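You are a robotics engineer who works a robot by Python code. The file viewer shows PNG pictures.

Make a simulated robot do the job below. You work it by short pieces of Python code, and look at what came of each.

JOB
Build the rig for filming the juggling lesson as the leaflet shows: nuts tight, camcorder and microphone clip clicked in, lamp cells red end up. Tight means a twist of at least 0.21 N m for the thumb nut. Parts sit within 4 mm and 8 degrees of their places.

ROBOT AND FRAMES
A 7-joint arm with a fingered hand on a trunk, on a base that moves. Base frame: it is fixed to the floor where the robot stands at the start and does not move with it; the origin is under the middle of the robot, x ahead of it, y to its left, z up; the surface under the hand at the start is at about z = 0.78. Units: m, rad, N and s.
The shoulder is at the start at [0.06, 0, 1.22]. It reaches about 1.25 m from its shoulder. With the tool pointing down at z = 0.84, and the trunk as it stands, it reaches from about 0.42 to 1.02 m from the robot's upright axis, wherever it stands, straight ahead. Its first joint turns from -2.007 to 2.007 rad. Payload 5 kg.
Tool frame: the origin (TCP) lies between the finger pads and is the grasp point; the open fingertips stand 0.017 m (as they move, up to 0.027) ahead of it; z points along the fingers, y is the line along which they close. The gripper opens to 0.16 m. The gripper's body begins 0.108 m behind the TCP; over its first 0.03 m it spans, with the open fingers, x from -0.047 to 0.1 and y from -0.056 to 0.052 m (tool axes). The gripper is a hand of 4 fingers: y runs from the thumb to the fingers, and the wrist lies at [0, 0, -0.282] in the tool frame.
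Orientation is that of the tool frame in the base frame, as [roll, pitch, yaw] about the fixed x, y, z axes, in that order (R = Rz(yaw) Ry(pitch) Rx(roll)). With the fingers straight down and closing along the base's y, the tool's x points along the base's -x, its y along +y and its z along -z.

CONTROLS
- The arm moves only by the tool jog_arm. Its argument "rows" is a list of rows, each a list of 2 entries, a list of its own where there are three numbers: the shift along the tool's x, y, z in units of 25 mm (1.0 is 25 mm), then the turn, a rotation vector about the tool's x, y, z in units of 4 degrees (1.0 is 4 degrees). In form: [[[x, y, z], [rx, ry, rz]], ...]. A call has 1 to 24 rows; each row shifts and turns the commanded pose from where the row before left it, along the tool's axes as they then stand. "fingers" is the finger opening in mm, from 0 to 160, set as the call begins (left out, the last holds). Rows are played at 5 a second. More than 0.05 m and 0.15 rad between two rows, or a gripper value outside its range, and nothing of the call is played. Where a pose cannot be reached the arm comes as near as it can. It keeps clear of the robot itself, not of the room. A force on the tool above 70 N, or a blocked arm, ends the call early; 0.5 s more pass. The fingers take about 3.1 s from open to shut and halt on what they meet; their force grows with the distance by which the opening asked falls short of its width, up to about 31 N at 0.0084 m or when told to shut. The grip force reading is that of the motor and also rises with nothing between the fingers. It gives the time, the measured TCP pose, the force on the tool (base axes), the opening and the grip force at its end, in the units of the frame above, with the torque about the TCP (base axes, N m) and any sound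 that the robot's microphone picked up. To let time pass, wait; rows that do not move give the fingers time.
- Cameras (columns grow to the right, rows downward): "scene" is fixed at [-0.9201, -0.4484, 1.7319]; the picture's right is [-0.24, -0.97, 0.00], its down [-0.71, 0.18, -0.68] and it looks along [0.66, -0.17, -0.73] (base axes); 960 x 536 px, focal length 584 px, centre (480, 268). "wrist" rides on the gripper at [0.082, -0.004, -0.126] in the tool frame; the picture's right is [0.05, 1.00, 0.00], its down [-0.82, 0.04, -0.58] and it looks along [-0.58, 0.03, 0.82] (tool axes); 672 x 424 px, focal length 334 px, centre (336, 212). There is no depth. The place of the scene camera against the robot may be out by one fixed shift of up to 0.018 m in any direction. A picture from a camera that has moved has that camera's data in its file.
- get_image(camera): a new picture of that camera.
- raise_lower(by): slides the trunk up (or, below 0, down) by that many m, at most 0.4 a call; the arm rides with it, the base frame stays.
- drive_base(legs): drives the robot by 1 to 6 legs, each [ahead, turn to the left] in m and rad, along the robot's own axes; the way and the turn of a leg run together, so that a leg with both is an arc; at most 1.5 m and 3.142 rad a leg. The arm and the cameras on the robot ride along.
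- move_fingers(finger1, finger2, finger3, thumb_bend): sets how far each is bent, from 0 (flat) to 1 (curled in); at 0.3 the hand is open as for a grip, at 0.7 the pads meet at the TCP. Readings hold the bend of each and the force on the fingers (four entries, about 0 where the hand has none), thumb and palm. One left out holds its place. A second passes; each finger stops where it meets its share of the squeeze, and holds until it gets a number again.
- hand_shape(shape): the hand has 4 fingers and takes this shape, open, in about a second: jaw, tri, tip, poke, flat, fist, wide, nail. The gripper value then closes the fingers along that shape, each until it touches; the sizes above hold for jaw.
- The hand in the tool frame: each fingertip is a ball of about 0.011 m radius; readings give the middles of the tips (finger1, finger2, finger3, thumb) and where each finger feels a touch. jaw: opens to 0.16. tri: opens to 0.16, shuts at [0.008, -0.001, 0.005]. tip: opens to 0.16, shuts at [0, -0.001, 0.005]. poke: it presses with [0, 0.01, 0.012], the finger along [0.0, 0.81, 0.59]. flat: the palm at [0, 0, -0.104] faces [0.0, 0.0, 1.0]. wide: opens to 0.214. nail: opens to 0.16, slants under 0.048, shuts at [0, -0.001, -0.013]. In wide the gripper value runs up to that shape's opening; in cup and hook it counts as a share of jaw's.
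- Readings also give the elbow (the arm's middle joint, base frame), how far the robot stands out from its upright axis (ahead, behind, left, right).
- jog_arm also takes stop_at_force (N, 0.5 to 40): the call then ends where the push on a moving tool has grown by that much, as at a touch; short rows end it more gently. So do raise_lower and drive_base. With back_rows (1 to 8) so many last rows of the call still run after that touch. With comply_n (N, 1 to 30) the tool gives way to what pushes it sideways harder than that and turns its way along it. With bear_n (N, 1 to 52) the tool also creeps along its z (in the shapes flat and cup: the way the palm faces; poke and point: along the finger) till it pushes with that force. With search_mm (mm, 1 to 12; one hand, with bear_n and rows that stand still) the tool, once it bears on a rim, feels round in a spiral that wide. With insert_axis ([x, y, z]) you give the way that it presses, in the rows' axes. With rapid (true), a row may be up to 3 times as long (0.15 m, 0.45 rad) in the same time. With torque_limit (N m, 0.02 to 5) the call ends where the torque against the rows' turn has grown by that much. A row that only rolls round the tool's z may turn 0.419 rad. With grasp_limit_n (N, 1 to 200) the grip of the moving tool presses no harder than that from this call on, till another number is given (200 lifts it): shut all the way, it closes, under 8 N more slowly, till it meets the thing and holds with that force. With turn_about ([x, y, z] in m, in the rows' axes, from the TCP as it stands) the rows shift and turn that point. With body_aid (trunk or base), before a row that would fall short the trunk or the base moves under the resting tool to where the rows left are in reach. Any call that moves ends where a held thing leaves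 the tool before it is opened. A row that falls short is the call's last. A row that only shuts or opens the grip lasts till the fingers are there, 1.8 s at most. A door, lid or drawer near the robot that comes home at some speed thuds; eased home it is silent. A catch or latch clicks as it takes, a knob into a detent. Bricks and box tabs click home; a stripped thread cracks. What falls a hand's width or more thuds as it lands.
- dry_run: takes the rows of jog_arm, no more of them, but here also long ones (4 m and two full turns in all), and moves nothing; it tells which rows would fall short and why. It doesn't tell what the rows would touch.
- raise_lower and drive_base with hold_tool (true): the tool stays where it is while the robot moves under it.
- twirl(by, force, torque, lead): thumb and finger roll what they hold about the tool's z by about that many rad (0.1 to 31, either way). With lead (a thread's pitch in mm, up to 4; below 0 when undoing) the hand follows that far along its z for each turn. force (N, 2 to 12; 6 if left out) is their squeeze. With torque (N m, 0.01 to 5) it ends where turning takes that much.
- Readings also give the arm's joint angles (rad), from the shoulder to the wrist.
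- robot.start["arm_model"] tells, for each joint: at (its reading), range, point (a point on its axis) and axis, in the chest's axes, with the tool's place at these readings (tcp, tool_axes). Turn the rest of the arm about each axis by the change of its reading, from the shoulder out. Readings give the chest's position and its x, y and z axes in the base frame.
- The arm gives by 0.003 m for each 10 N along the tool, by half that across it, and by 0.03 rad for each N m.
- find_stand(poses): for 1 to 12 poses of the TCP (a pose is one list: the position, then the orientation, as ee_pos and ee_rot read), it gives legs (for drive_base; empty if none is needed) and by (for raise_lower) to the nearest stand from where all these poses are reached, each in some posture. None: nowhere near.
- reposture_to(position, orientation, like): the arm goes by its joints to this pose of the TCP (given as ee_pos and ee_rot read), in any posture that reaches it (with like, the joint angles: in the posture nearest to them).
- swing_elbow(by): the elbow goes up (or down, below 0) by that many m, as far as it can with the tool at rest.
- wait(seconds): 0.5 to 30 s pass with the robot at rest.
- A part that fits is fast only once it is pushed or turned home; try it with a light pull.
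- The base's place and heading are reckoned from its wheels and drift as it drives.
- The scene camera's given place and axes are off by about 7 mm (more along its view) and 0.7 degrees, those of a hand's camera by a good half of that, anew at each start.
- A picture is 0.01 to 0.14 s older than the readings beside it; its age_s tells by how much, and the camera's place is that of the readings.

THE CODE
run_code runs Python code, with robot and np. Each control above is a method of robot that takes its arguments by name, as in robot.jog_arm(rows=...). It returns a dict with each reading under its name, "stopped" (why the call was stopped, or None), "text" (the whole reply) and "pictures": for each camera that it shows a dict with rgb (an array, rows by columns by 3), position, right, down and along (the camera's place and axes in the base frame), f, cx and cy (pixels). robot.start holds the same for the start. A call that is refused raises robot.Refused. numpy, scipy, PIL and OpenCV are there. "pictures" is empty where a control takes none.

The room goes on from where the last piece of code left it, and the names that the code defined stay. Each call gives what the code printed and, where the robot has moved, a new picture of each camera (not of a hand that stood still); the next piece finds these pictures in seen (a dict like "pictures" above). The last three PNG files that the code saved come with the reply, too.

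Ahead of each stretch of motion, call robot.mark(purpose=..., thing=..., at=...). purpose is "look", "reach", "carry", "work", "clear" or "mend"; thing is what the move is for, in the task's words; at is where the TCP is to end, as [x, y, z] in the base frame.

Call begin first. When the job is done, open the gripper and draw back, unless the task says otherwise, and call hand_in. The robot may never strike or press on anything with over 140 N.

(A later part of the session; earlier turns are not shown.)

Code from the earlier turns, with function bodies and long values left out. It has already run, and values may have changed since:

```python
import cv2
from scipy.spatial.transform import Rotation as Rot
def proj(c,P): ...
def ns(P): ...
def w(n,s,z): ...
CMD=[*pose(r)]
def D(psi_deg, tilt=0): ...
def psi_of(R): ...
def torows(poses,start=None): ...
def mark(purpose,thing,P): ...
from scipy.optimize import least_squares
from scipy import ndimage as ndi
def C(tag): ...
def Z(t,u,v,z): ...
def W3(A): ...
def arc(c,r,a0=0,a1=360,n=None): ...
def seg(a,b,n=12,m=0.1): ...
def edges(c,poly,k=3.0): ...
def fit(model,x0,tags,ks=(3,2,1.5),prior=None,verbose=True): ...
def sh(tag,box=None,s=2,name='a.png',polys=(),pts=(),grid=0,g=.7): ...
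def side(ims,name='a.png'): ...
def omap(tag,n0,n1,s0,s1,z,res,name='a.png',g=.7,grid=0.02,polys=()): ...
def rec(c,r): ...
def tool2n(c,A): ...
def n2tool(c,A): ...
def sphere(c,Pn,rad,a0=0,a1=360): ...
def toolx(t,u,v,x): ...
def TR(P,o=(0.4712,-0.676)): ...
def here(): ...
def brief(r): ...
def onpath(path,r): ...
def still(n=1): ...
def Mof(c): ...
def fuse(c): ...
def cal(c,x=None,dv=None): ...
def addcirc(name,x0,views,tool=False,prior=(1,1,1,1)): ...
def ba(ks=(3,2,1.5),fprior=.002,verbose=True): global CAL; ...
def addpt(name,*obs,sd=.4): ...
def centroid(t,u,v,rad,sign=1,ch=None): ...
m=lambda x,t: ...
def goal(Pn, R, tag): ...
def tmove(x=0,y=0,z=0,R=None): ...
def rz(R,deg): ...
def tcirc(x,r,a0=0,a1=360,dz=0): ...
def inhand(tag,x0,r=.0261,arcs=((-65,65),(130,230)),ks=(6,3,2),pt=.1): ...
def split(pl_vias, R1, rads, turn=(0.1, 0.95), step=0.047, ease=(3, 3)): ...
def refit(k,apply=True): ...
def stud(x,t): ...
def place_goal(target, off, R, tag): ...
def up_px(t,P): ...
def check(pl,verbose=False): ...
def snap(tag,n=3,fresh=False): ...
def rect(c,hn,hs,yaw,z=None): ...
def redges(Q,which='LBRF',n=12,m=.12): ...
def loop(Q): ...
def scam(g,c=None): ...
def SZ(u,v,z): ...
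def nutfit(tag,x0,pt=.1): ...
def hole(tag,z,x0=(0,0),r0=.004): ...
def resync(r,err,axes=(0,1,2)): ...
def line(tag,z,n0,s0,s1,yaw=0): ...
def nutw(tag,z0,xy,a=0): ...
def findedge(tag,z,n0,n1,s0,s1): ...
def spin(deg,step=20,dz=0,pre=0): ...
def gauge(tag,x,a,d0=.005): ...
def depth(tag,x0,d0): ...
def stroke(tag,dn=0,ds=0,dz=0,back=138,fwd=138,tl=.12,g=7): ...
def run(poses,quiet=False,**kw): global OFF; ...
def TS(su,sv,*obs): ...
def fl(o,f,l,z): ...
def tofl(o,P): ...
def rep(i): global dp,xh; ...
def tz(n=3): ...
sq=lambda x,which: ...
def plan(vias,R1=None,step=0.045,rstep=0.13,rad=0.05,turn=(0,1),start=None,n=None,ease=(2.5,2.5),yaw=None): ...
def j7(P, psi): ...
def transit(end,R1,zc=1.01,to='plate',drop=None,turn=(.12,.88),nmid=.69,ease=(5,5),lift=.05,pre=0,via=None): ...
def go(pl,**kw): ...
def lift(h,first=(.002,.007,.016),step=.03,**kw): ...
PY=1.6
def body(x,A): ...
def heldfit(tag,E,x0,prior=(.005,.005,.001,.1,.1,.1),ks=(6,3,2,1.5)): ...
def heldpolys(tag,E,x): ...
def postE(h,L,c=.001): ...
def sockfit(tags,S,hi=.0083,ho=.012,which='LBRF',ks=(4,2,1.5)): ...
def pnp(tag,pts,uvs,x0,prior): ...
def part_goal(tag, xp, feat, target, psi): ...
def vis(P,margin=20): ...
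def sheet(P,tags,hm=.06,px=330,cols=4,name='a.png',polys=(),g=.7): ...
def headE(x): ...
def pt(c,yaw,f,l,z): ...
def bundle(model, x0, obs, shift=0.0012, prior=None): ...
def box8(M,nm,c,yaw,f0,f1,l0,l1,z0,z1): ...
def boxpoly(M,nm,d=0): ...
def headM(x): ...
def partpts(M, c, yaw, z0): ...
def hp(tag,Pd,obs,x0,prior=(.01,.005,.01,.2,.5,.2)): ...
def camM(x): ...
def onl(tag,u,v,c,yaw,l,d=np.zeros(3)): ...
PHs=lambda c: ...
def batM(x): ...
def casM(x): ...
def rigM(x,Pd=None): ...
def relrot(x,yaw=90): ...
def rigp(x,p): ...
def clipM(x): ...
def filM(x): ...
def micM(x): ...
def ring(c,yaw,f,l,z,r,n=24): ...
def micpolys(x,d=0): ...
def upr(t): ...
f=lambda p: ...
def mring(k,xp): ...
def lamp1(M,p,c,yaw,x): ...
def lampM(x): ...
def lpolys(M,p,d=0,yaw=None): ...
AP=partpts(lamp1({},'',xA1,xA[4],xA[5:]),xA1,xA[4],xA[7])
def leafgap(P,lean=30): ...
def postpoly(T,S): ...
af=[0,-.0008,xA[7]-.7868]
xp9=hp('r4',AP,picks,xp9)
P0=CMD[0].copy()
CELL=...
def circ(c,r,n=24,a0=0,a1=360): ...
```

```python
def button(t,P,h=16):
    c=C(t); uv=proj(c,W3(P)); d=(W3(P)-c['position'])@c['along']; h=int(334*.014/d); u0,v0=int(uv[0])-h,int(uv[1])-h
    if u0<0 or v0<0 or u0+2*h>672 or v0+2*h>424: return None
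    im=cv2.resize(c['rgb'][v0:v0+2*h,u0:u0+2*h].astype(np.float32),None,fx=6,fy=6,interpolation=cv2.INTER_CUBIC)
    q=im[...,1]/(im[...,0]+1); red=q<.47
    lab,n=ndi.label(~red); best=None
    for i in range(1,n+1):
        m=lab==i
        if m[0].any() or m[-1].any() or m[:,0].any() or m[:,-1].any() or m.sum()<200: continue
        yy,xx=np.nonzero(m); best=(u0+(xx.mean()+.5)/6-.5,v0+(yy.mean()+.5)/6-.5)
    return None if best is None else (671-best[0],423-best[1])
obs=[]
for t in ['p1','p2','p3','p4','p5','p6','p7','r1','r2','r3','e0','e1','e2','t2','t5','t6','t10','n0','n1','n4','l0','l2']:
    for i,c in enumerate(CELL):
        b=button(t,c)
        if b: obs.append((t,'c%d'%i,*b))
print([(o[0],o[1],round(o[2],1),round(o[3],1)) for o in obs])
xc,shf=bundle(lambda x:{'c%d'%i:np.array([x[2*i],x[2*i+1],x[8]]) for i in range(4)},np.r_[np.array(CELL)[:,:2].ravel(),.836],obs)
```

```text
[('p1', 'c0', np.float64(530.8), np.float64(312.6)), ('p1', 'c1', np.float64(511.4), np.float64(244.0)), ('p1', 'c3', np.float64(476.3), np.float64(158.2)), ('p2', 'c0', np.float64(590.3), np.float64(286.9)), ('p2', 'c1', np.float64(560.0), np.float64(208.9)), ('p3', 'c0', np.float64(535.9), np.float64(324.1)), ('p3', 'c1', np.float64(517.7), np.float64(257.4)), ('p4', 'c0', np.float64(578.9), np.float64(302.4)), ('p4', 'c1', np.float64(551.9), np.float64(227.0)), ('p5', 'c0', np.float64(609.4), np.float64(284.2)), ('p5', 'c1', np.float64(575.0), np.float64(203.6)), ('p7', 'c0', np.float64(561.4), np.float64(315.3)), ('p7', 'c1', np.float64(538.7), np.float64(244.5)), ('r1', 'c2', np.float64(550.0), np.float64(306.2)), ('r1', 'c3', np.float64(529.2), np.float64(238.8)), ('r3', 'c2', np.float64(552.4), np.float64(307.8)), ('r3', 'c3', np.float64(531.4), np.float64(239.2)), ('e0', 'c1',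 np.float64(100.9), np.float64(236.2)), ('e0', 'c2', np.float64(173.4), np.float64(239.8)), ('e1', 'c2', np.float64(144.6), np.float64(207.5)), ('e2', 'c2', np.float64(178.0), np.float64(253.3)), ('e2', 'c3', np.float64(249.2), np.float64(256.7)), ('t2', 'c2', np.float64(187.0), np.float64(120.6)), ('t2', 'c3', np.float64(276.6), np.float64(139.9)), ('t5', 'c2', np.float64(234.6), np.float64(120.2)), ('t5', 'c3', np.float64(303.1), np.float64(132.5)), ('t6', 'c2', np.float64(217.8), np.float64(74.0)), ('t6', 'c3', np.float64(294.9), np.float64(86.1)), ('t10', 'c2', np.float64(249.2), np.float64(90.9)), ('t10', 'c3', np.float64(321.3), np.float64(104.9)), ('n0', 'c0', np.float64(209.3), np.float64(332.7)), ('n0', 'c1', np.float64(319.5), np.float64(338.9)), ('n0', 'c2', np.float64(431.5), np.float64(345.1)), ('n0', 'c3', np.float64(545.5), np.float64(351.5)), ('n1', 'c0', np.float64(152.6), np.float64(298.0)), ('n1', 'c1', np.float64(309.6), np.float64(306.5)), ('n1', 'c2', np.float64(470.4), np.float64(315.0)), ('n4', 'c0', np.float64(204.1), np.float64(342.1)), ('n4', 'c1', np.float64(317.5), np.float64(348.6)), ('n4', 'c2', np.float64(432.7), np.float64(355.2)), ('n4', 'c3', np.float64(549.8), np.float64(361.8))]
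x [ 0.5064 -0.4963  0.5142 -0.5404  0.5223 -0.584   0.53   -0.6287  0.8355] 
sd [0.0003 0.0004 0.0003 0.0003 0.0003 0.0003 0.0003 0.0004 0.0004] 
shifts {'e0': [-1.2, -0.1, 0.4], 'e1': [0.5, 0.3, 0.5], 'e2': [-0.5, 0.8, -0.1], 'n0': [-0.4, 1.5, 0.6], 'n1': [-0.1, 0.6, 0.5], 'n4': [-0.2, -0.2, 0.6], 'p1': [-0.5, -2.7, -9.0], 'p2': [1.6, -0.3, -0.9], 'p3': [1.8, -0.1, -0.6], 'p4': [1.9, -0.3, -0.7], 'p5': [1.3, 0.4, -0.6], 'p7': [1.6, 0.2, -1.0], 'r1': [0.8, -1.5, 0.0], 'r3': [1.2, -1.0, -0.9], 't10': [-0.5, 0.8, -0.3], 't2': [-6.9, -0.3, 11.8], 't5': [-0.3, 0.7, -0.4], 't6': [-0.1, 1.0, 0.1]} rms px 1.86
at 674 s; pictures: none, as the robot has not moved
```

```python
obs=[o for o in obs if (o[0],o[1]) not in [('p1','c3'),('t2','c2')]]
xc,shf=bundle(lambda x:{'c%d'%i:np.array([x[2*i],x[2*i+1],x[8]]) for i in range(4)},xc,obs)
CELL=[np.array([xc[2*i],xc[2*i+1],xc[8]]) for i in range(4)]
mark('clear','lamp (right post)',CMD[0]+[0,0,.05])
r=run(still(2),fingers=46)
print(r['finger forces'])
P0=CMD[0].copy()
r=run([(P0+[0,0,d],CMD[1]) for d in (0,.002,.008,.02,.035,.05)],fingers=58); snap('r7')
sh('r7',(220,170,480,424),4,'a.png',grid=20,g=.55)
```

```text
x [ 0.5071 -0.4956  0.5149 -0.5399  0.5227 -0.5841  0.5305 -0.6284  0.8352] 
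sd [0.0003 0.0004 0.0003 0.0003 0.0003 0.0003 0.0003 0.0004 0.0004] 
shifts {'e0': [-1.4, 0.2, 0.0], 'e1': [0.1, 0.6, 0.6], 'e2': [-1.0, 0.6, 0.2], 'n0': [-0.9, 1.2, 0.5], 'n1': [-0.5, 0.4, 0.0], 'n4': [-0.7, -0.5, 0.5], 'p1': [1.2, -0.6, -0.4], 'p2': [0.9, -0.8, -0.5], 'p3': [1.2, -0.5, -0.2], 'p4': [1.3, -0.8, -0.3], 'p5': [0.7, -0.1, -0.2], 'p7': [1.0, -0.3, -0.6], 'r1': [0.5, -1.3, 0.6], 'r3': [0.9, -0.9, -0.3], 't10': [-1.0, 0.6, 0.0], 't2': [-0.5, 0.7, -0.2], 't5': [-0.9, 0.6, -0.1], 't6': [-0.7, 0.8, 0.4]} rms px 0.10
t675.1 nsz [0.3071 0.52   0.9676] psi -88.8 err [ 2.3  0.7 -8.2] rot [-1. -0. -4.] F [ 0.9 -0.4  0.2] T [-0.01 -0.   -0.01] gap 0.047 grip 0.1 ff [0.0, 0.0, 0.0, 0.0, 0.0, 0.1]
   > mean force: [-0.08, 0.34, 0.14]
[0.0, 0.0, 0.0, 0.0, 0.0, 0.1]
t677.5 nsz [0.3073 0.5206 1.018 ] psi -88.8 err [ 2.5  1.3 -7.8] rot [-1. -0. -4.] F [ 0.6 -0.1 -0.7] T [0.06 0.03 0.  ] gap 0.0579 grip 0.0 ff [0.0, 0.0, 0.0, 0.0, 0.1, 0.0]
at 678 s; pictures: scene, wrist, a.png
```

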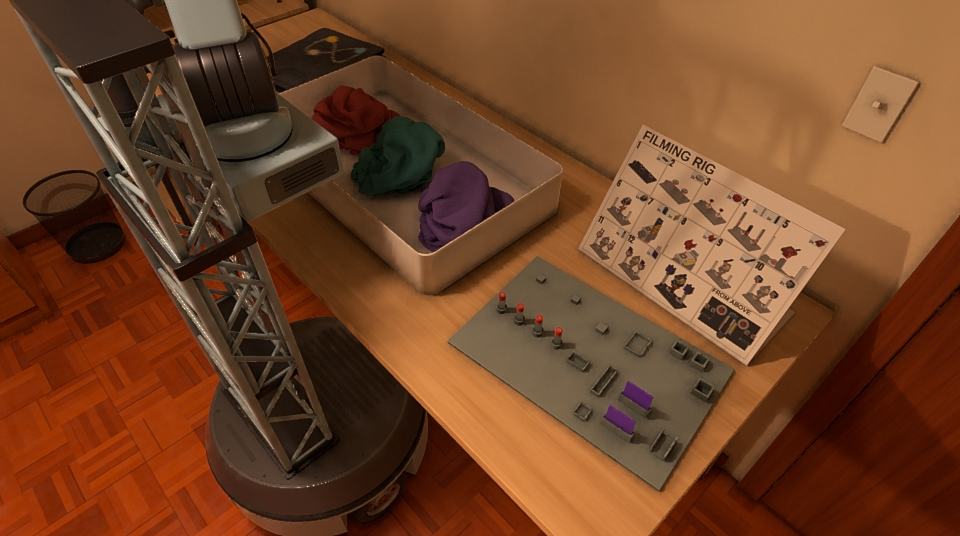

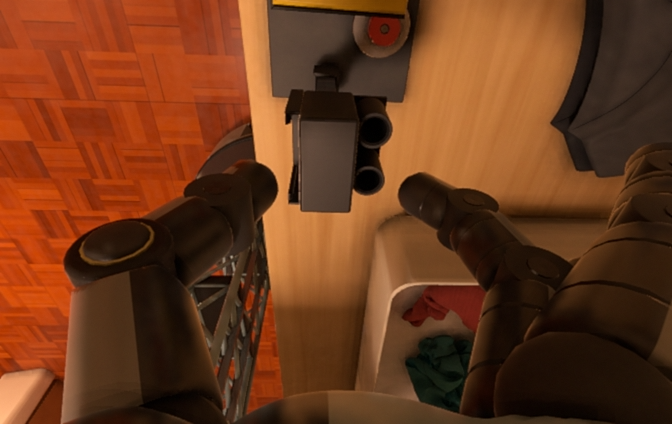

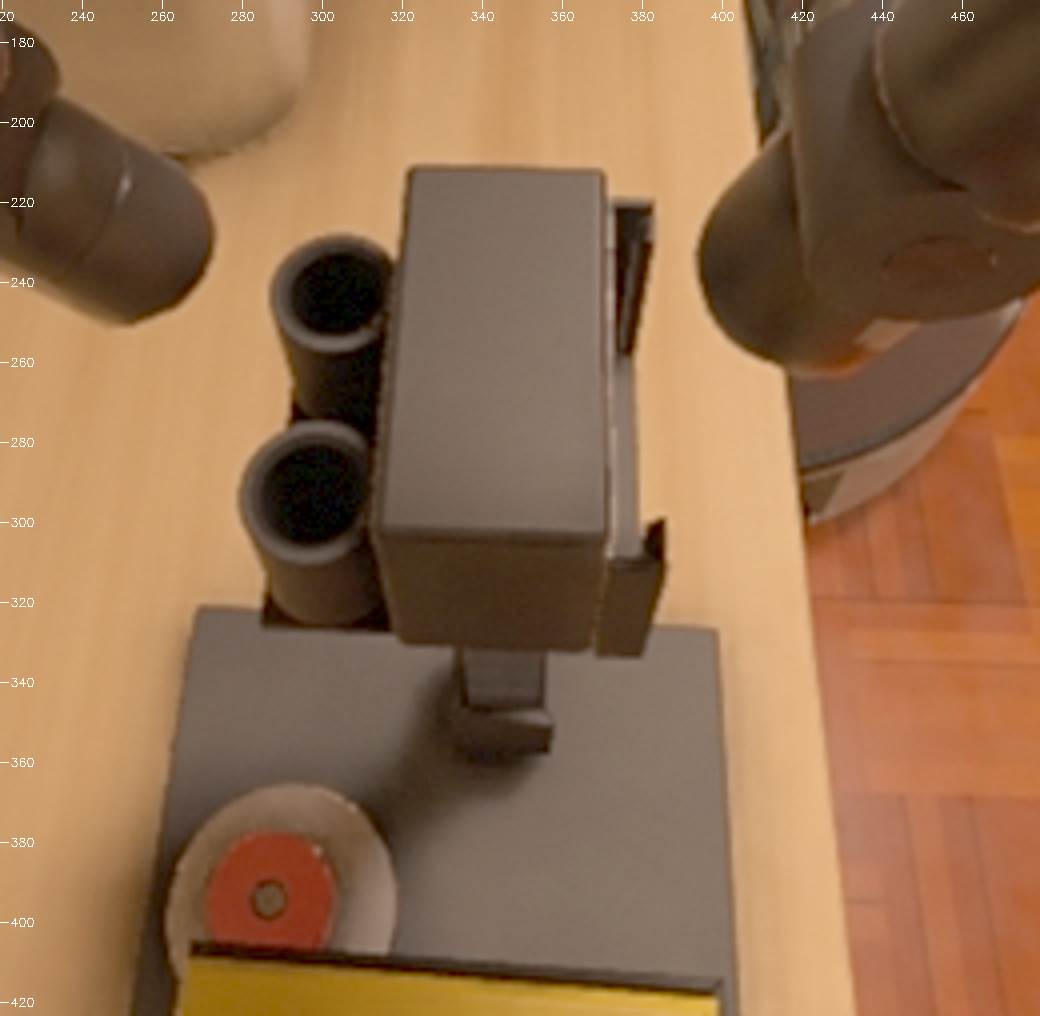

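```python
pk=[('yBR1',321.3,210.8),('yFR1',370.3,212),('yBL1',313.3,302),('yFL1',371,304),('yBL0',318.7,330),('yFL0',367,332.3),('rFL0',379.7,333.8),('rFL1',385.8,309.5),('rFR1',382.8,219.8),('uL',299,292.3),('uR',304.5,242.7)]
xR,_=bundle(lambda x:rigM(x,AP),[.303,.52,.9886,PY,0,0],[('r7',*p) for p in pk],shift=1e-5,prior=[.01,.01,.01,5,.05,.05])
M=rigM(xR,AP); print(M['uL'],M['uR'])
sh('r7',(270,215,340,325),9,'a.png',grid=10,g=.5,polys=[circ(M[k],r_) for k in('uL','uR') for r_ in (.0098,.007)])
sh('n1',(CELL[1]-[0,0,.01],45),10,'b.png',grid=10,polys=[circ(CELL[1]+[-.0005,.0004,-.001],.0065),circ(CELL[1]+[-.0005,.0004,-.001],.007)])
```

```text
x [0.3032 0.5185 0.9872 1.783  0.0007 0.0061] 
sd [0.0001 0.0002 0.0005 0.1856 0.0047 0.0045] 
shifts {'r7': [0.0, -0.0, -0.0]} rms px 0.45
[0.3277 0.5351 0.9692] [0.3287 0.5037 0.969 ]
at 678 s; pictures: a.png, b.png
```

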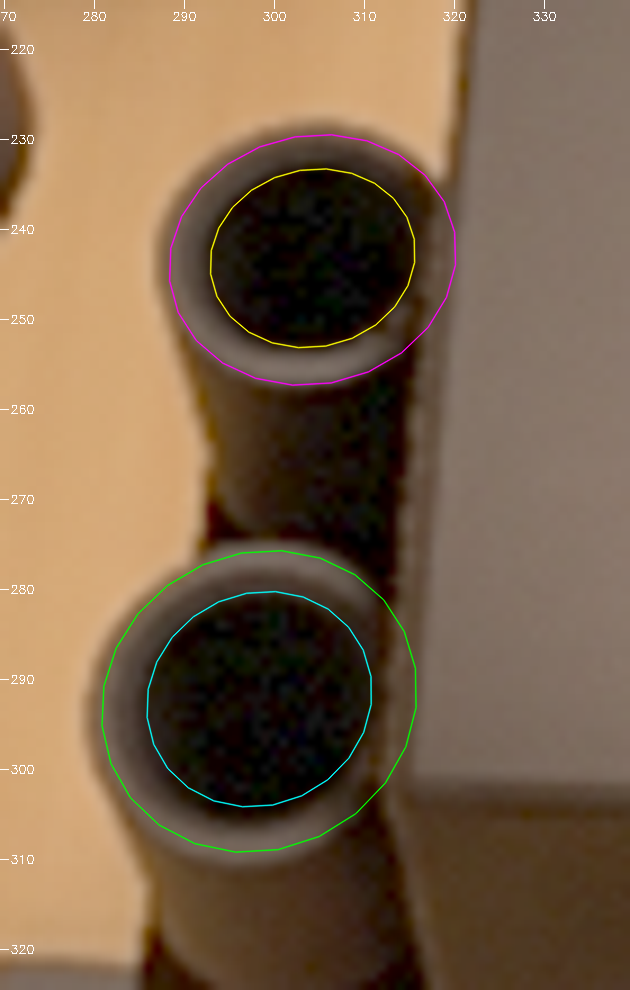

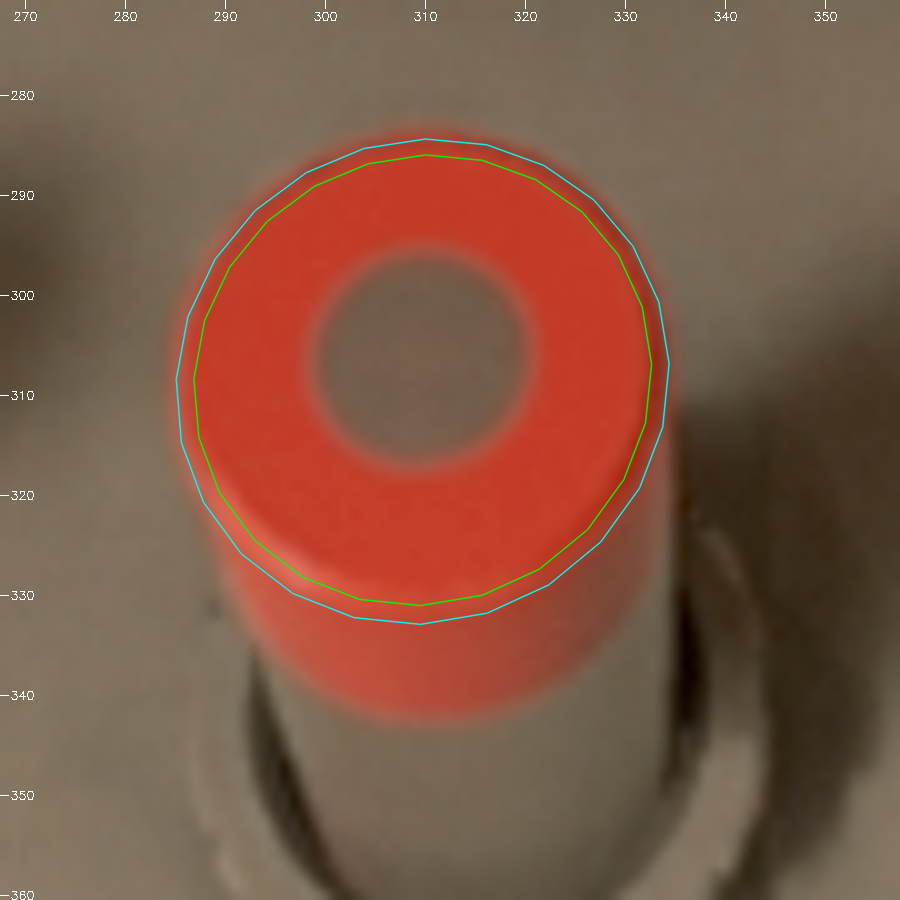

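```python
LAMP_R=xR[:3].copy()
def Dx(psi,roll=0): return D(psi)@Rot.from_rotvec([roll,0,0]).as_matrix()
RC=Dx(-84,-.002/(.0144+.024))
PIN=np.array([0,-.0005,.005])
Pg,Rg=place_goal(CELL[0]+[.001,-.0005,.022],PIN,RC,'r3')
pl=transit(Pg,Rg,zc=1.045,to='tray',drop=.07,lift=.005,nmid=.69)
for P,R in pl: print(np.round(ns(P),3),round(psi_of(R)))
mark('reach','lamp cell 1',Pg-[0,0,.028])
r=go(pl,fingers=34); snap('v0')
sh('v0',(240,170,440,370),5,'a.png',grid=10,polys=[circ(CELL[0],.0072)])
```

```text
yaw 5, j7 97 -> -63
[0.305 0.519 1.037] -89
[0.319 0.507 1.051] -89
[0.349 0.482 1.051] -89
[0.39  0.447 1.051] -89
[0.441 0.403 1.051] -89
[0.496 0.356 1.05 ] -89
[0.548 0.307 1.05 ] -88
[0.593 0.252 1.05 ] -88
[0.631 0.191 1.05 ] -87
[0.66  0.125 1.05 ] -87
[0.679 0.056 1.05 ] -87
[ 0.688 -0.014  1.05 ] -86
[ 0.69  -0.086  1.05 ] -86
[ 0.689 -0.158  1.05 ] -86
[ 0.684 -0.229  1.05 ] -85
[ 0.671 -0.3    1.049] -85
[ 0.648 -0.367  1.049] -85
[ 0.605 -0.424  1.048] -84
[ 0.548 -0.467  1.044] -84
[ 0.512 -0.495  0.999] -84
[ 0.51  -0.496  0.945] -84
[ 0.51  -0.496  0.906] -84
[ 0.51  -0.496  0.881] -84
[ 0.51  -0.496  0.87 ] -84
t683.0 nsz [ 0.5106 -0.4988  0.8602] psi -84.1 err [  0.8  -2.7 -10.1] rot [5. 0. 5.] F [ 0.6  0.  -0.3] T [ 0.04 -0.    0.  ] gap 0.0339 grip 0.1 ff [0.1, 0.0, 0.0, 0.0, 0.1, 0.0]
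   joints [1.094, 0.672, 0.031, 2.265, 0.166, 0.187, -1.288]
at 683 s; pictures: scene, wrist, a.png
```

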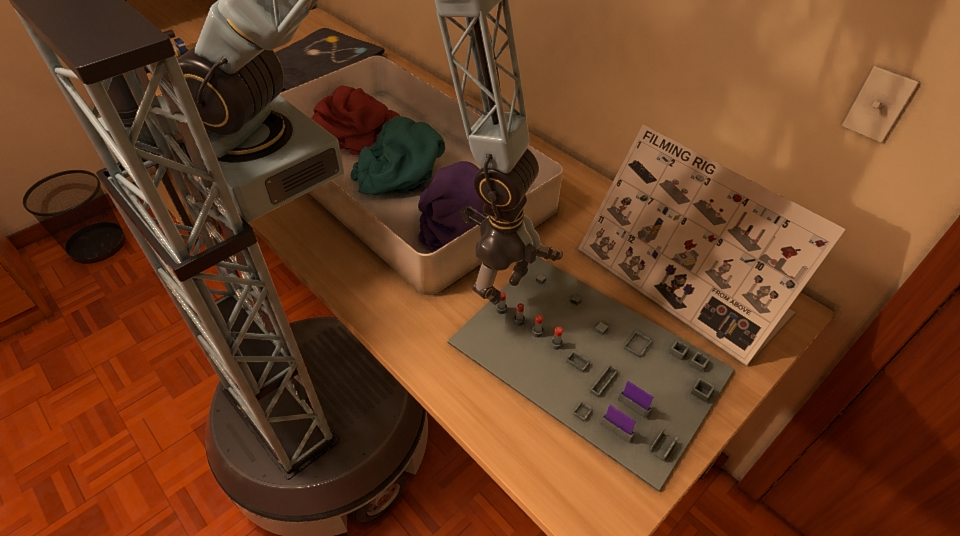

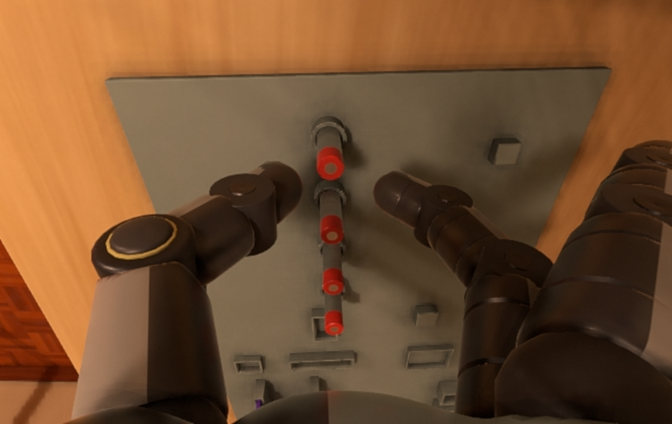

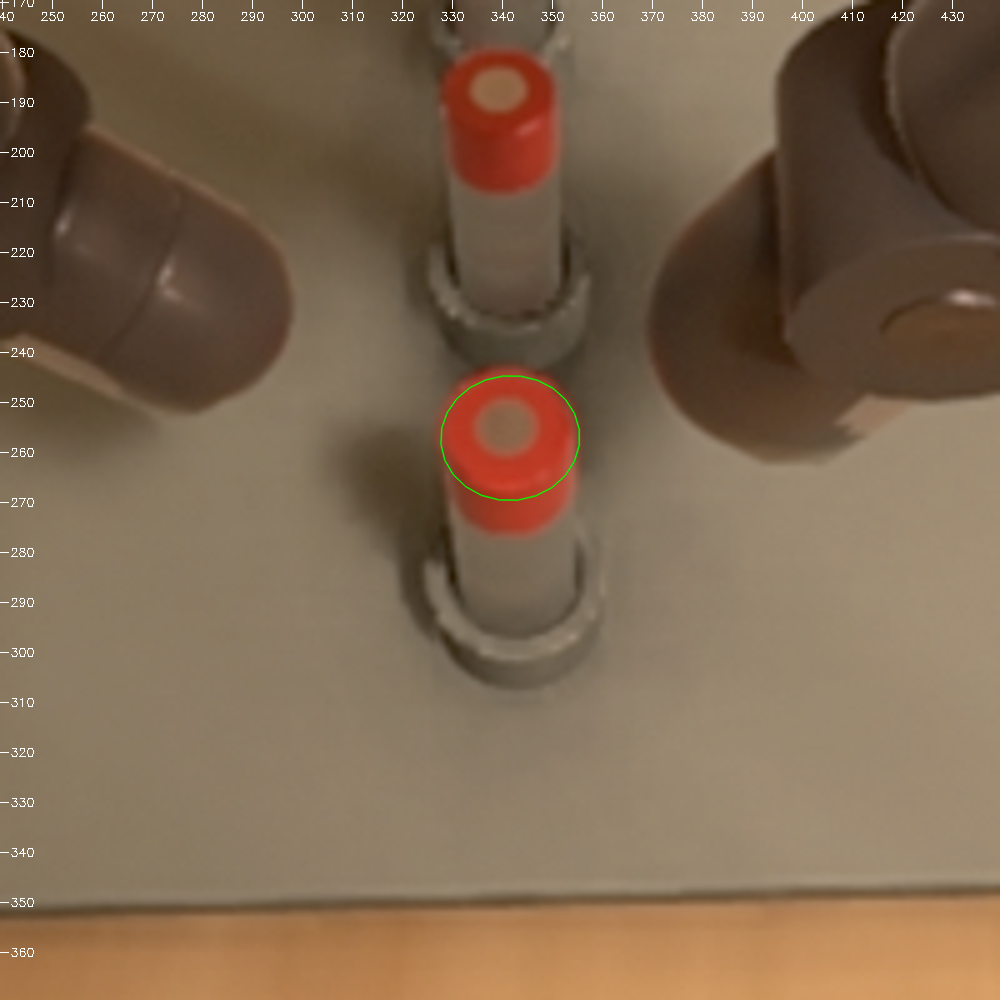

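```python
for i in range(4):
    b=button('v0',CELL[i]); print(b, Z('v0',*b,.8352) if b else None, CELL[i])
c0=Z('v0',*button('v0',CELL[0]),.8352)
Pg,Rg=place_goal(c0-[0,0,.0058],PIN,RC,'v0')
mark('reach','lamp cell 1',Pg)
r=run(plan([Pg+[0,0,.014],Pg],Rg,step=.012,rad=.01,ease=(1.5,2.5)),fingers=26); snap('v1')
b=button('v1',c0); print(b); c1=Z('v1',*b,.8352); print(c1,n2tool(C('v1'),c1))
print([k for k in r if 'tip' in k]); 
tips=np.array(r['fingertips']) if 'fingertips' in r else None; print(tips)
sh('v1',(260,170,420,330),6,'a.png',grid=10,polys=[circ(c1,.0072)])
```

```text
(np.float64(340.8159199626648), np.float64(254.92285030918214)) [ 0.5076 -0.4967  0.8352] [ 0.5071 -0.4956  0.8352]
(np.float64(339.1604283859801), np.float64(187.415945478148)) [ 0.5156 -0.541   0.8352] [ 0.5149 -0.5399  0.8352]
(np.float64(337.959706959707), np.float64(135.44924123495554)) [ 0.5235 -0.5854  0.8352] [ 0.5227 -0.5841  0.8352]
(np.float64(337.00327635327636), np.float64(93.97621082621083)) [ 0.5314 -0.6299  0.8352] [ 0.5305 -0.6284  0.8352]
t684.2 nsz [ 0.5091 -0.493   0.8359] psi -83.6 err [ 1.4  0.8 -8. ] rot [-4.  1. -2.] F [-0.3  0.1  0.3] T [0.01 0.02 0.01] gap 0.0267 grip 0.2 ff [0.0, 0.0, 0.0, 0.0, 0.0, 0.0]
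(np.float64(337.7735942209749), np.float64(221.100379378443))
[ 0.5074 -0.4959  0.8352] [-0.0024 -0.0012  0.001 ]
['fingertips']
[[ 0.031   0.1242 -0.0147]
 [-0.0003  0.0233  0.0068]
 [-0.0305  0.1244 -0.0153]
 [ 0.0009 -0.0266  0.0043]]
at 684 s; pictures: scene, wrist, a.png
```

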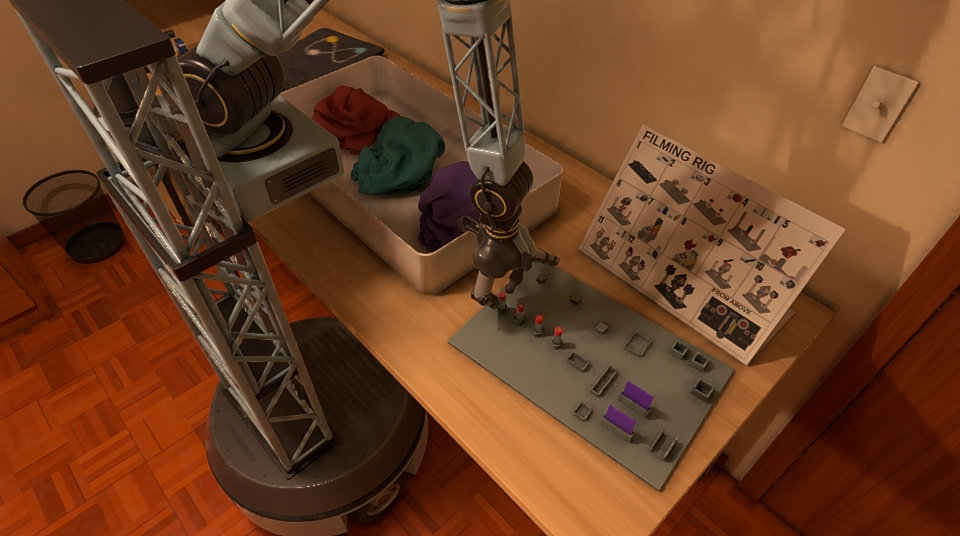

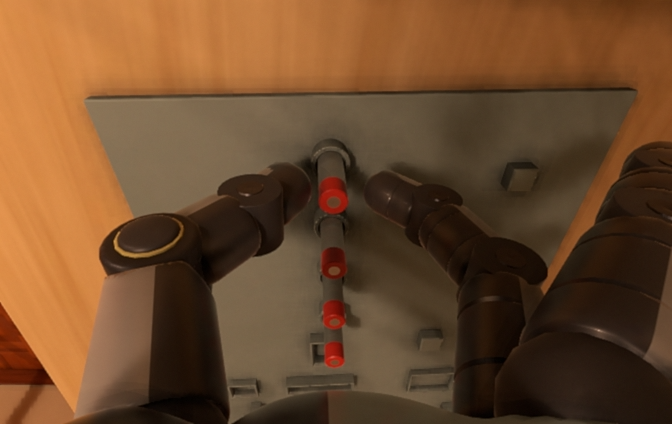

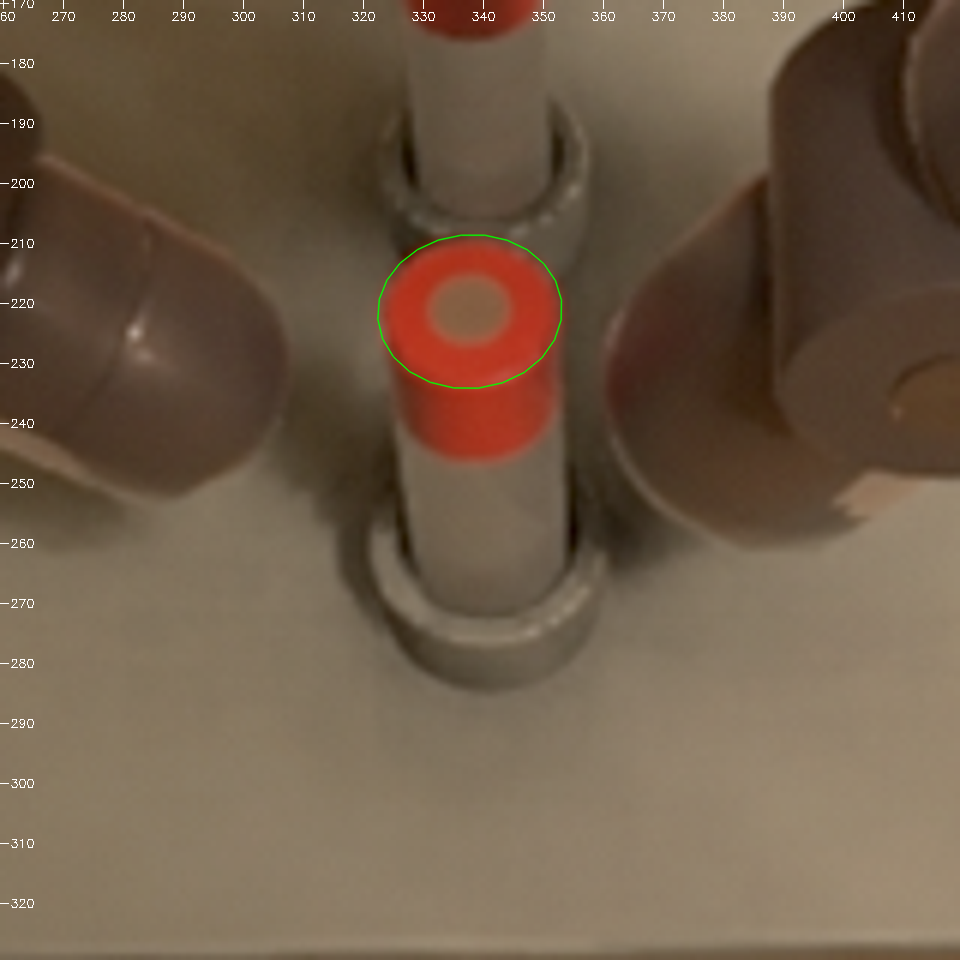

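```python
Pg=tmove(-.003,0,.002)
r=run([((CMD[0]+Pg)/2,CMD[1]),(Pg,CMD[1])],fingers=22); snap('v2')
b=button('v2',c0); c1=Z('v2',*b,.8352); print(c1,n2tool(C('v2'),c1)); print(np.array(r['fingertips'])[[1,3]])
sh('v2',(260,170,420,330),5,'a.png',grid=10,polys=[circ(c1,.0072)])
```

```text
t685.1 nsz [ 0.5102 -0.4965  0.8328] psi -83.6 err [ 2.   0.3 -9.1] rot [-4.  1. -2.] F [ 0.1 -0.3 -0.1] T [-0.   -0.02 -0.01] gap 0.0222 grip 0.0 ff [0.0, 0.0, 0.0, 0.0, 0.0, 0.0]
[ 0.5074 -0.4962  0.8352] [ 0.0009 -0.0015 -0.0021]
[[ 0.0002  0.0207  0.0061]
 [-0.0003 -0.0234  0.0035]]
at 685 s; pictures: scene, wrist, a.png
```

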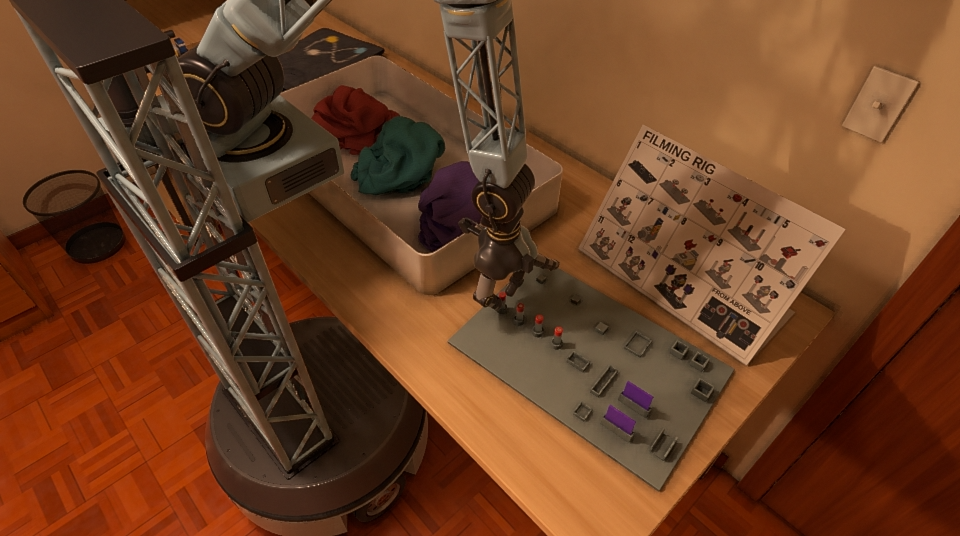

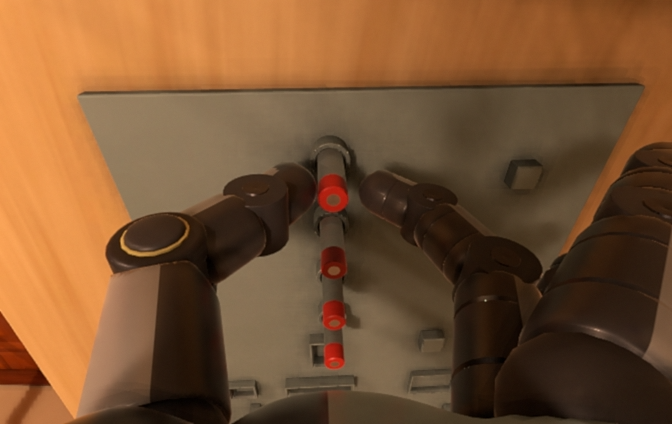

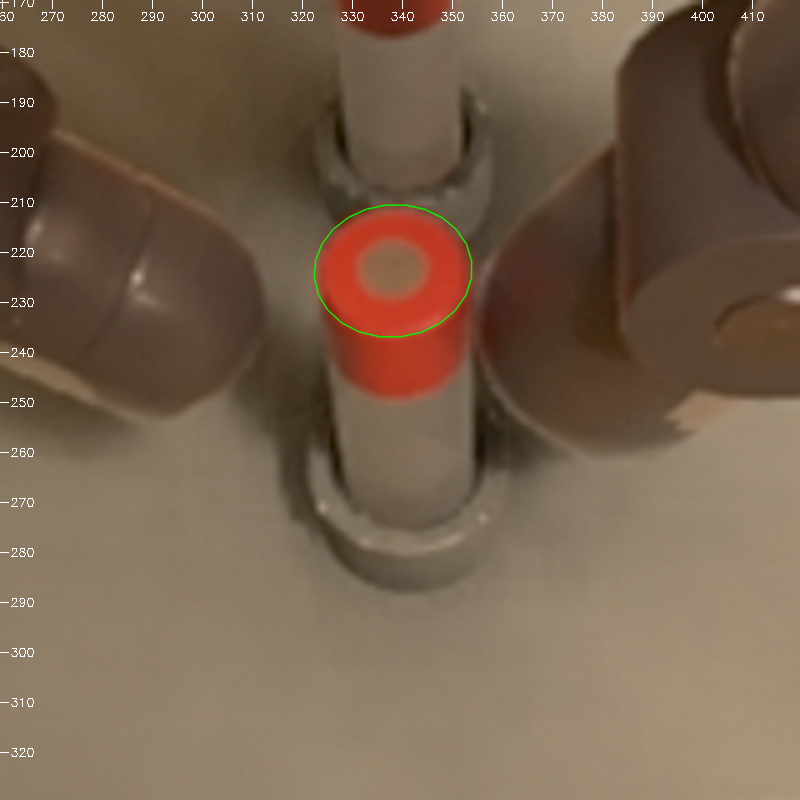

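```python
mark('reach','lamp cell 1',CMD[0])
r=run(still(5),fingers=0,grasp_limit_n=9); snap('v3'); print(np.array(r['fingertips'])[[1,3]])
b=button('v3',c0); c1=Z('v3',*b,.8352); print(c1,n2tool(C('v3'),c1))
sh('v3',(260,170,420,330),5,'a.png',grid=10)
```

```text
t687.2 nsz [ 0.5102 -0.4966  0.8326] psi -83.6 err [ 2.   0.1 -9.3] rot [-4.  0. -2.] F [-0.8  0.1 -0.1] T [ 0.02 -0.02 -0.01] gap 0.0105 grip 9.3 ff [0.1, 7.9, 0.1, 0.0, 8.2, 0.1]
   > mean force: [-0.21, 0.21, 0.0]
   > touch: [-, [0.0015, 0.0072, 0.0045], -, [0.0007, -0.0064, 0.0055]]
[[ 0.0005  0.0149  0.006 ]
 [-0.0003 -0.0173  0.0045]]
[ 0.511  -0.4962  0.8352] [ 0.0006  0.002  -0.0021]
at 687 s; pictures: scene, wrist, a.png
```

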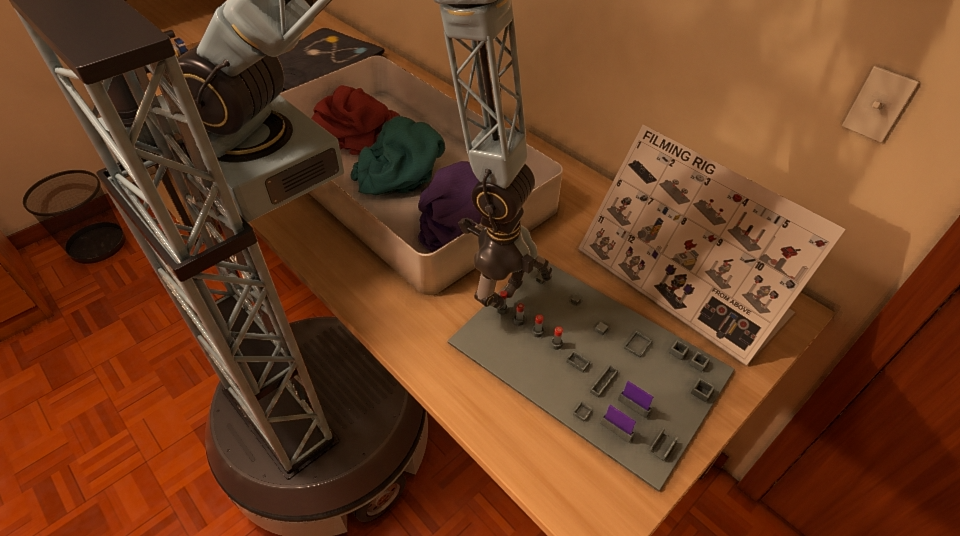

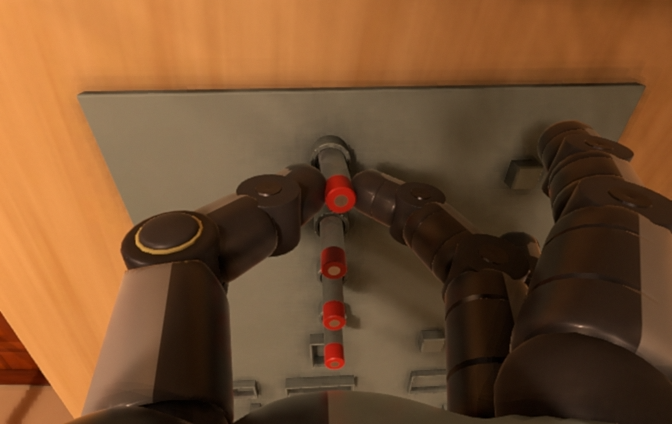

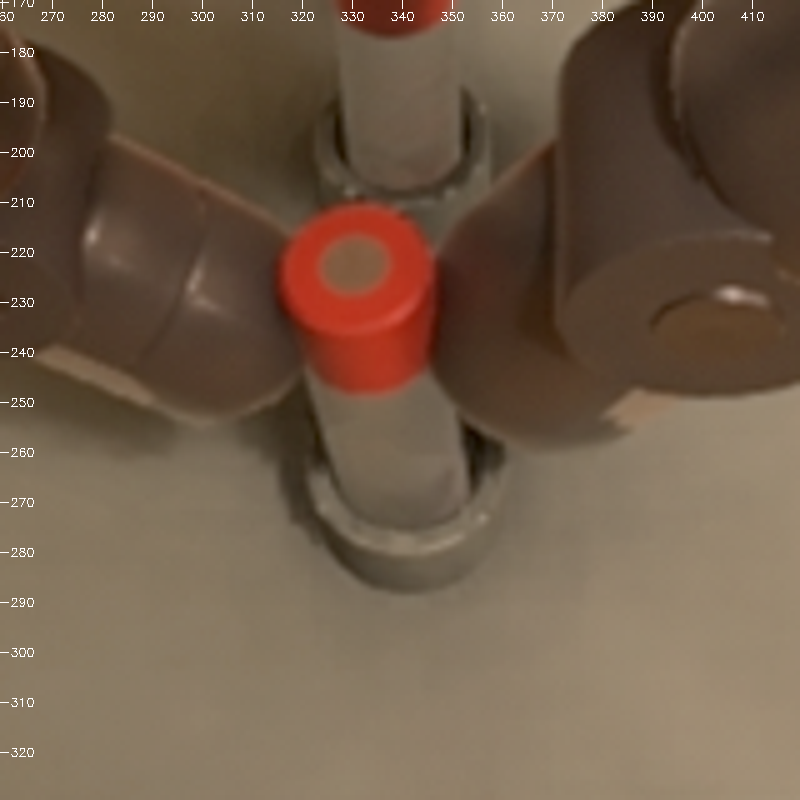

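```python
mark('carry','lamp cell 1',w(.3287,.5037,1.01))
r=lift(.04); snap('v4'); print(np.array(r['fingertips'])[[1,3]])
sh('v4',(290,195,380,295),10,'a.png',grid=10)
```

```text
t688.7 nsz [ 0.5086 -0.497   0.8743] psi -83.6 err [ 0.3 -0.2 -7.6] rot [-4.  0. -2.] F [0.3 0.1 0. ] T [ 0.02 -0.    0.02] gap 0.0105 grip 9.4 ff [0.0, 7.9, 0.0, 0.0, 8.0, 0.0]
   > touch: [-, [0.0015, 0.0075, 0.0049], -, [0.0008, -0.0074, 0.0054]]
[[ 0.0005  0.0149  0.006 ]
 [-0.0003 -0.0173  0.0045]]
at 689 s; pictures: scene, wrist, a.png
```

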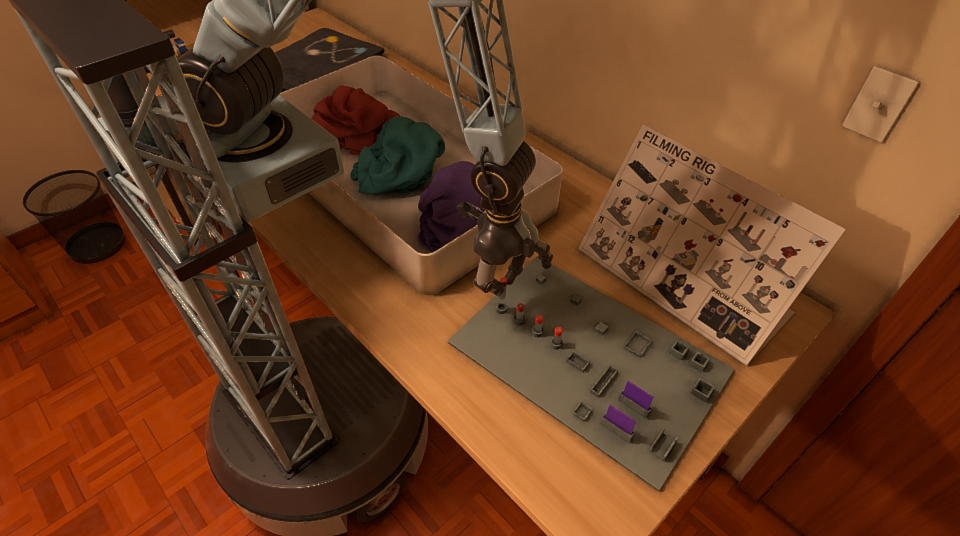

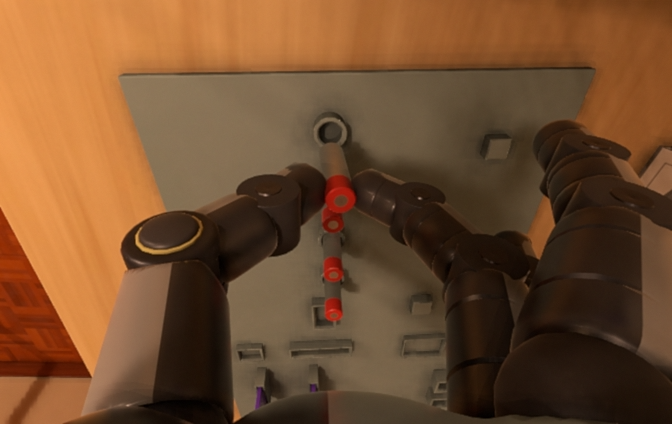

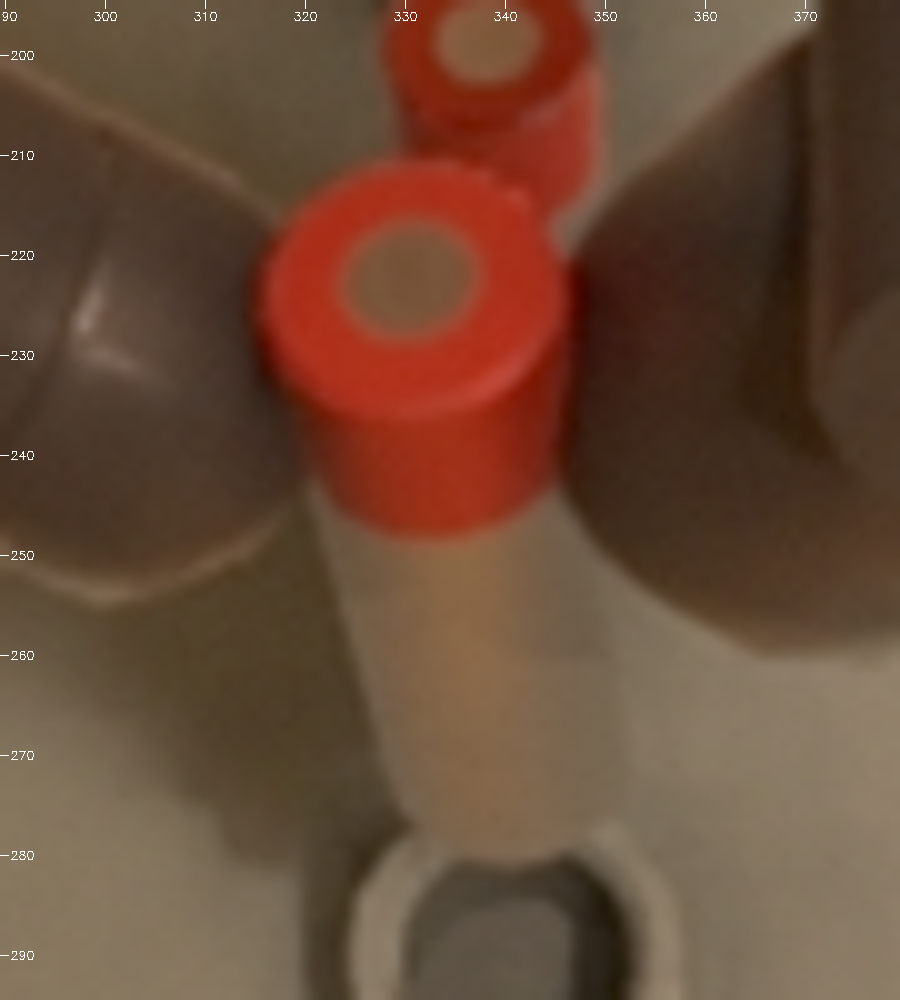

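```python
LC=.0484; RCELL=.0071
def cellpose(tag,top,bot,zt):
    c=C(tag); cam=n2tool(c,ns(c['position']))
    def pr(A): return np.array([671,423])-proj(c,W3(tool2n(c,A)))
    def mk(x): T=np.array([x[0],x[1],zt]); d=np.array([x[2],x[3],1.]); d/=np.linalg.norm(d); return T,d
    def res(x):
        T,d=mk(x); B=T+LC*d; e=cam-B; e-=d*(e@d); e/=np.linalg.norm(e)
        return np.r_[pr(T)-top,pr(B+(RCELL-.0002)*e)-bot]
    T,d=mk(least_squares(res,[0,0,0,0],x_scale=[.001,.001,.02,.02]).x)
    ax=np.cross([0,0,1],d); rv=ax/np.linalg.norm(ax)*np.arccos(d[2])
    print('top',np.round(T,4),'dir',np.round(d,3),'bottom',np.round(T+LC*d,4),'world dir',np.round(ns(c['R']@d),3))
    return np.r_[T,rv]
def cellpolys(tag,x):
    c=C(tag); a=np.linspace(0,2*np.pi,33)
    return [tool2n(c,body(x,np.c_[RCELL*np.cos(a),RCELL*np.sin(a),np.full(33,z)])) for z in (0,.0115,LC)]
xq=cellpose('v4',np.array([330.5,222.4]),np.array([341.3,280.8]),-.0021)
sh('v4',(290,195,380,295),10,'a.png',grid=10,polys=cellpolys('v4',xq))
```

```text
top [ 0.0006  0.002  -0.0021] dir [ 0.013 -0.098  0.995] bottom [ 0.0012 -0.0028  0.0461] world dir [-0.038  0.008 -0.999]
at 689 s; pictures: a.png
```

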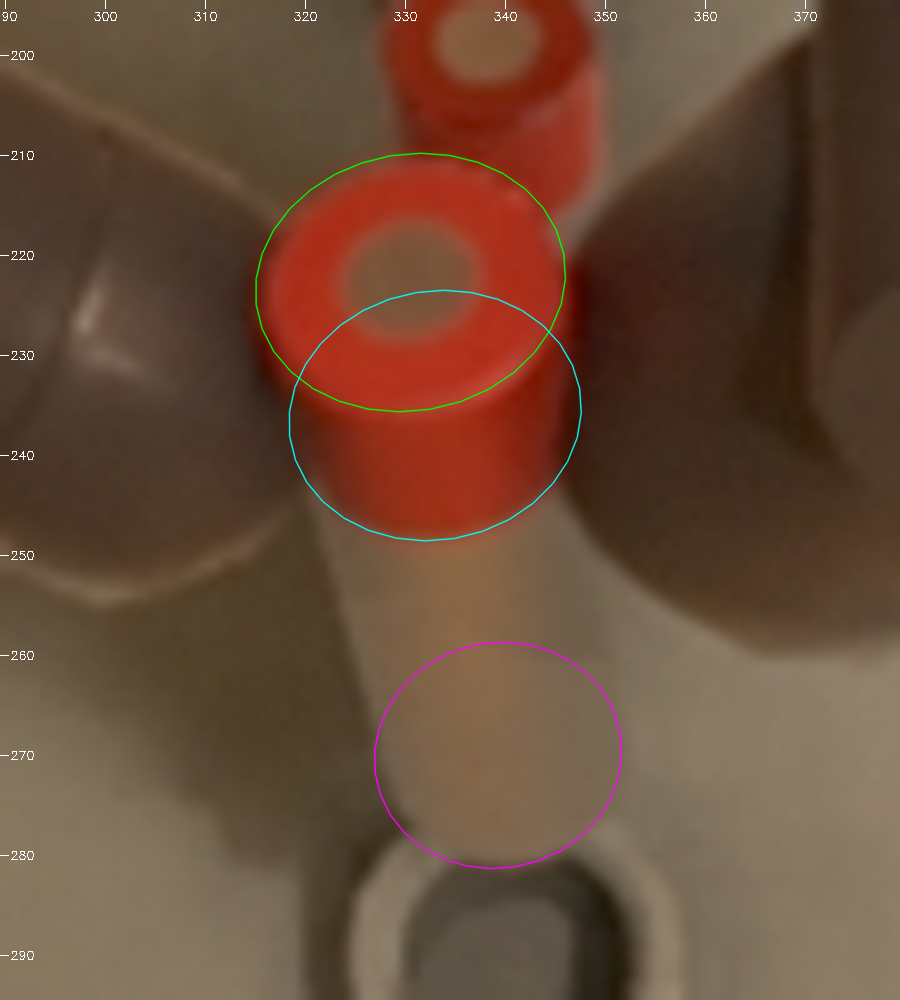

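```python
MR=rigM(xR,AP); TU=np.r_[MR['uL'][:2],.970]
Pg,Rg=part_goal('v4',xq,[0,0,LC],TU+[0,0,.028],PY+90)
pl=transit(Pg,Rg,zc=1.07,to='plate',drop=.02,lift=.005,nmid=.69)
for P,R in pl[::2]: print(np.round(ns(P),3),round(psi_of(R)))
print(robot.dry_run(rows=torows(pl))['text'][:300])
mark('carry','lamp cell 1',Pg-[0,0,.035])
r=go(pl); snap('v5')
sh('v5',(270,195,420,345),6,'a.png',grid=10,g=.55,polys=cellpolys('v5',xq)+[circ(np.r_[MR[k][:2],.970],.0105) for k in('uL','uR')])
```

```text
yaw 175, j7 -74 -> -99
[ 0.508 -0.497  0.893] -84
[ 0.509 -0.496  0.956] -84
[ 0.553 -0.463  1.058] -79
[ 0.648 -0.365  1.074] -55
[ 0.684 -0.228  1.075] -32
[ 0.69  -0.087  1.075] -8
[0.68  0.054 1.075] 16
[0.636 0.189 1.075] 39
[0.56  0.308 1.074] 63
[0.461 0.409 1.073] 87
[0.374 0.493 1.072] 91
[0.331 0.534 1.062] 91
every row is in reach
fingertips at the last pose, as now bent (base frame): [[0.555, 0.033, 1.049], [0.621, -0.021, 1.039], [0.608, 0.062, 1.049], [0.637, -0.049, 1.037]]
t694.1 nsz [0.3306 0.5366 1.0444] psi 91.5 err [ 1.1  1.  -7.6] rot [ 1. -1.  0.] F [ 0.1 -0.9 -0.3] T [-0.    0.01  0.02] gap 0.0105 grip 8.8 ff [0.1, 7.6, 0.0, 0.1, 7.7, 0.0]
   > touch: [-, [0.0014, 0.007, 0.0053], -, [-0.0002, -0.0063, 0.0051]]
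   joints [-0.749, 0.672, 0.794, 1.859, -0.487, 0.836, -1.358]
at 694 s; pictures: scene, wrist, a.png
```

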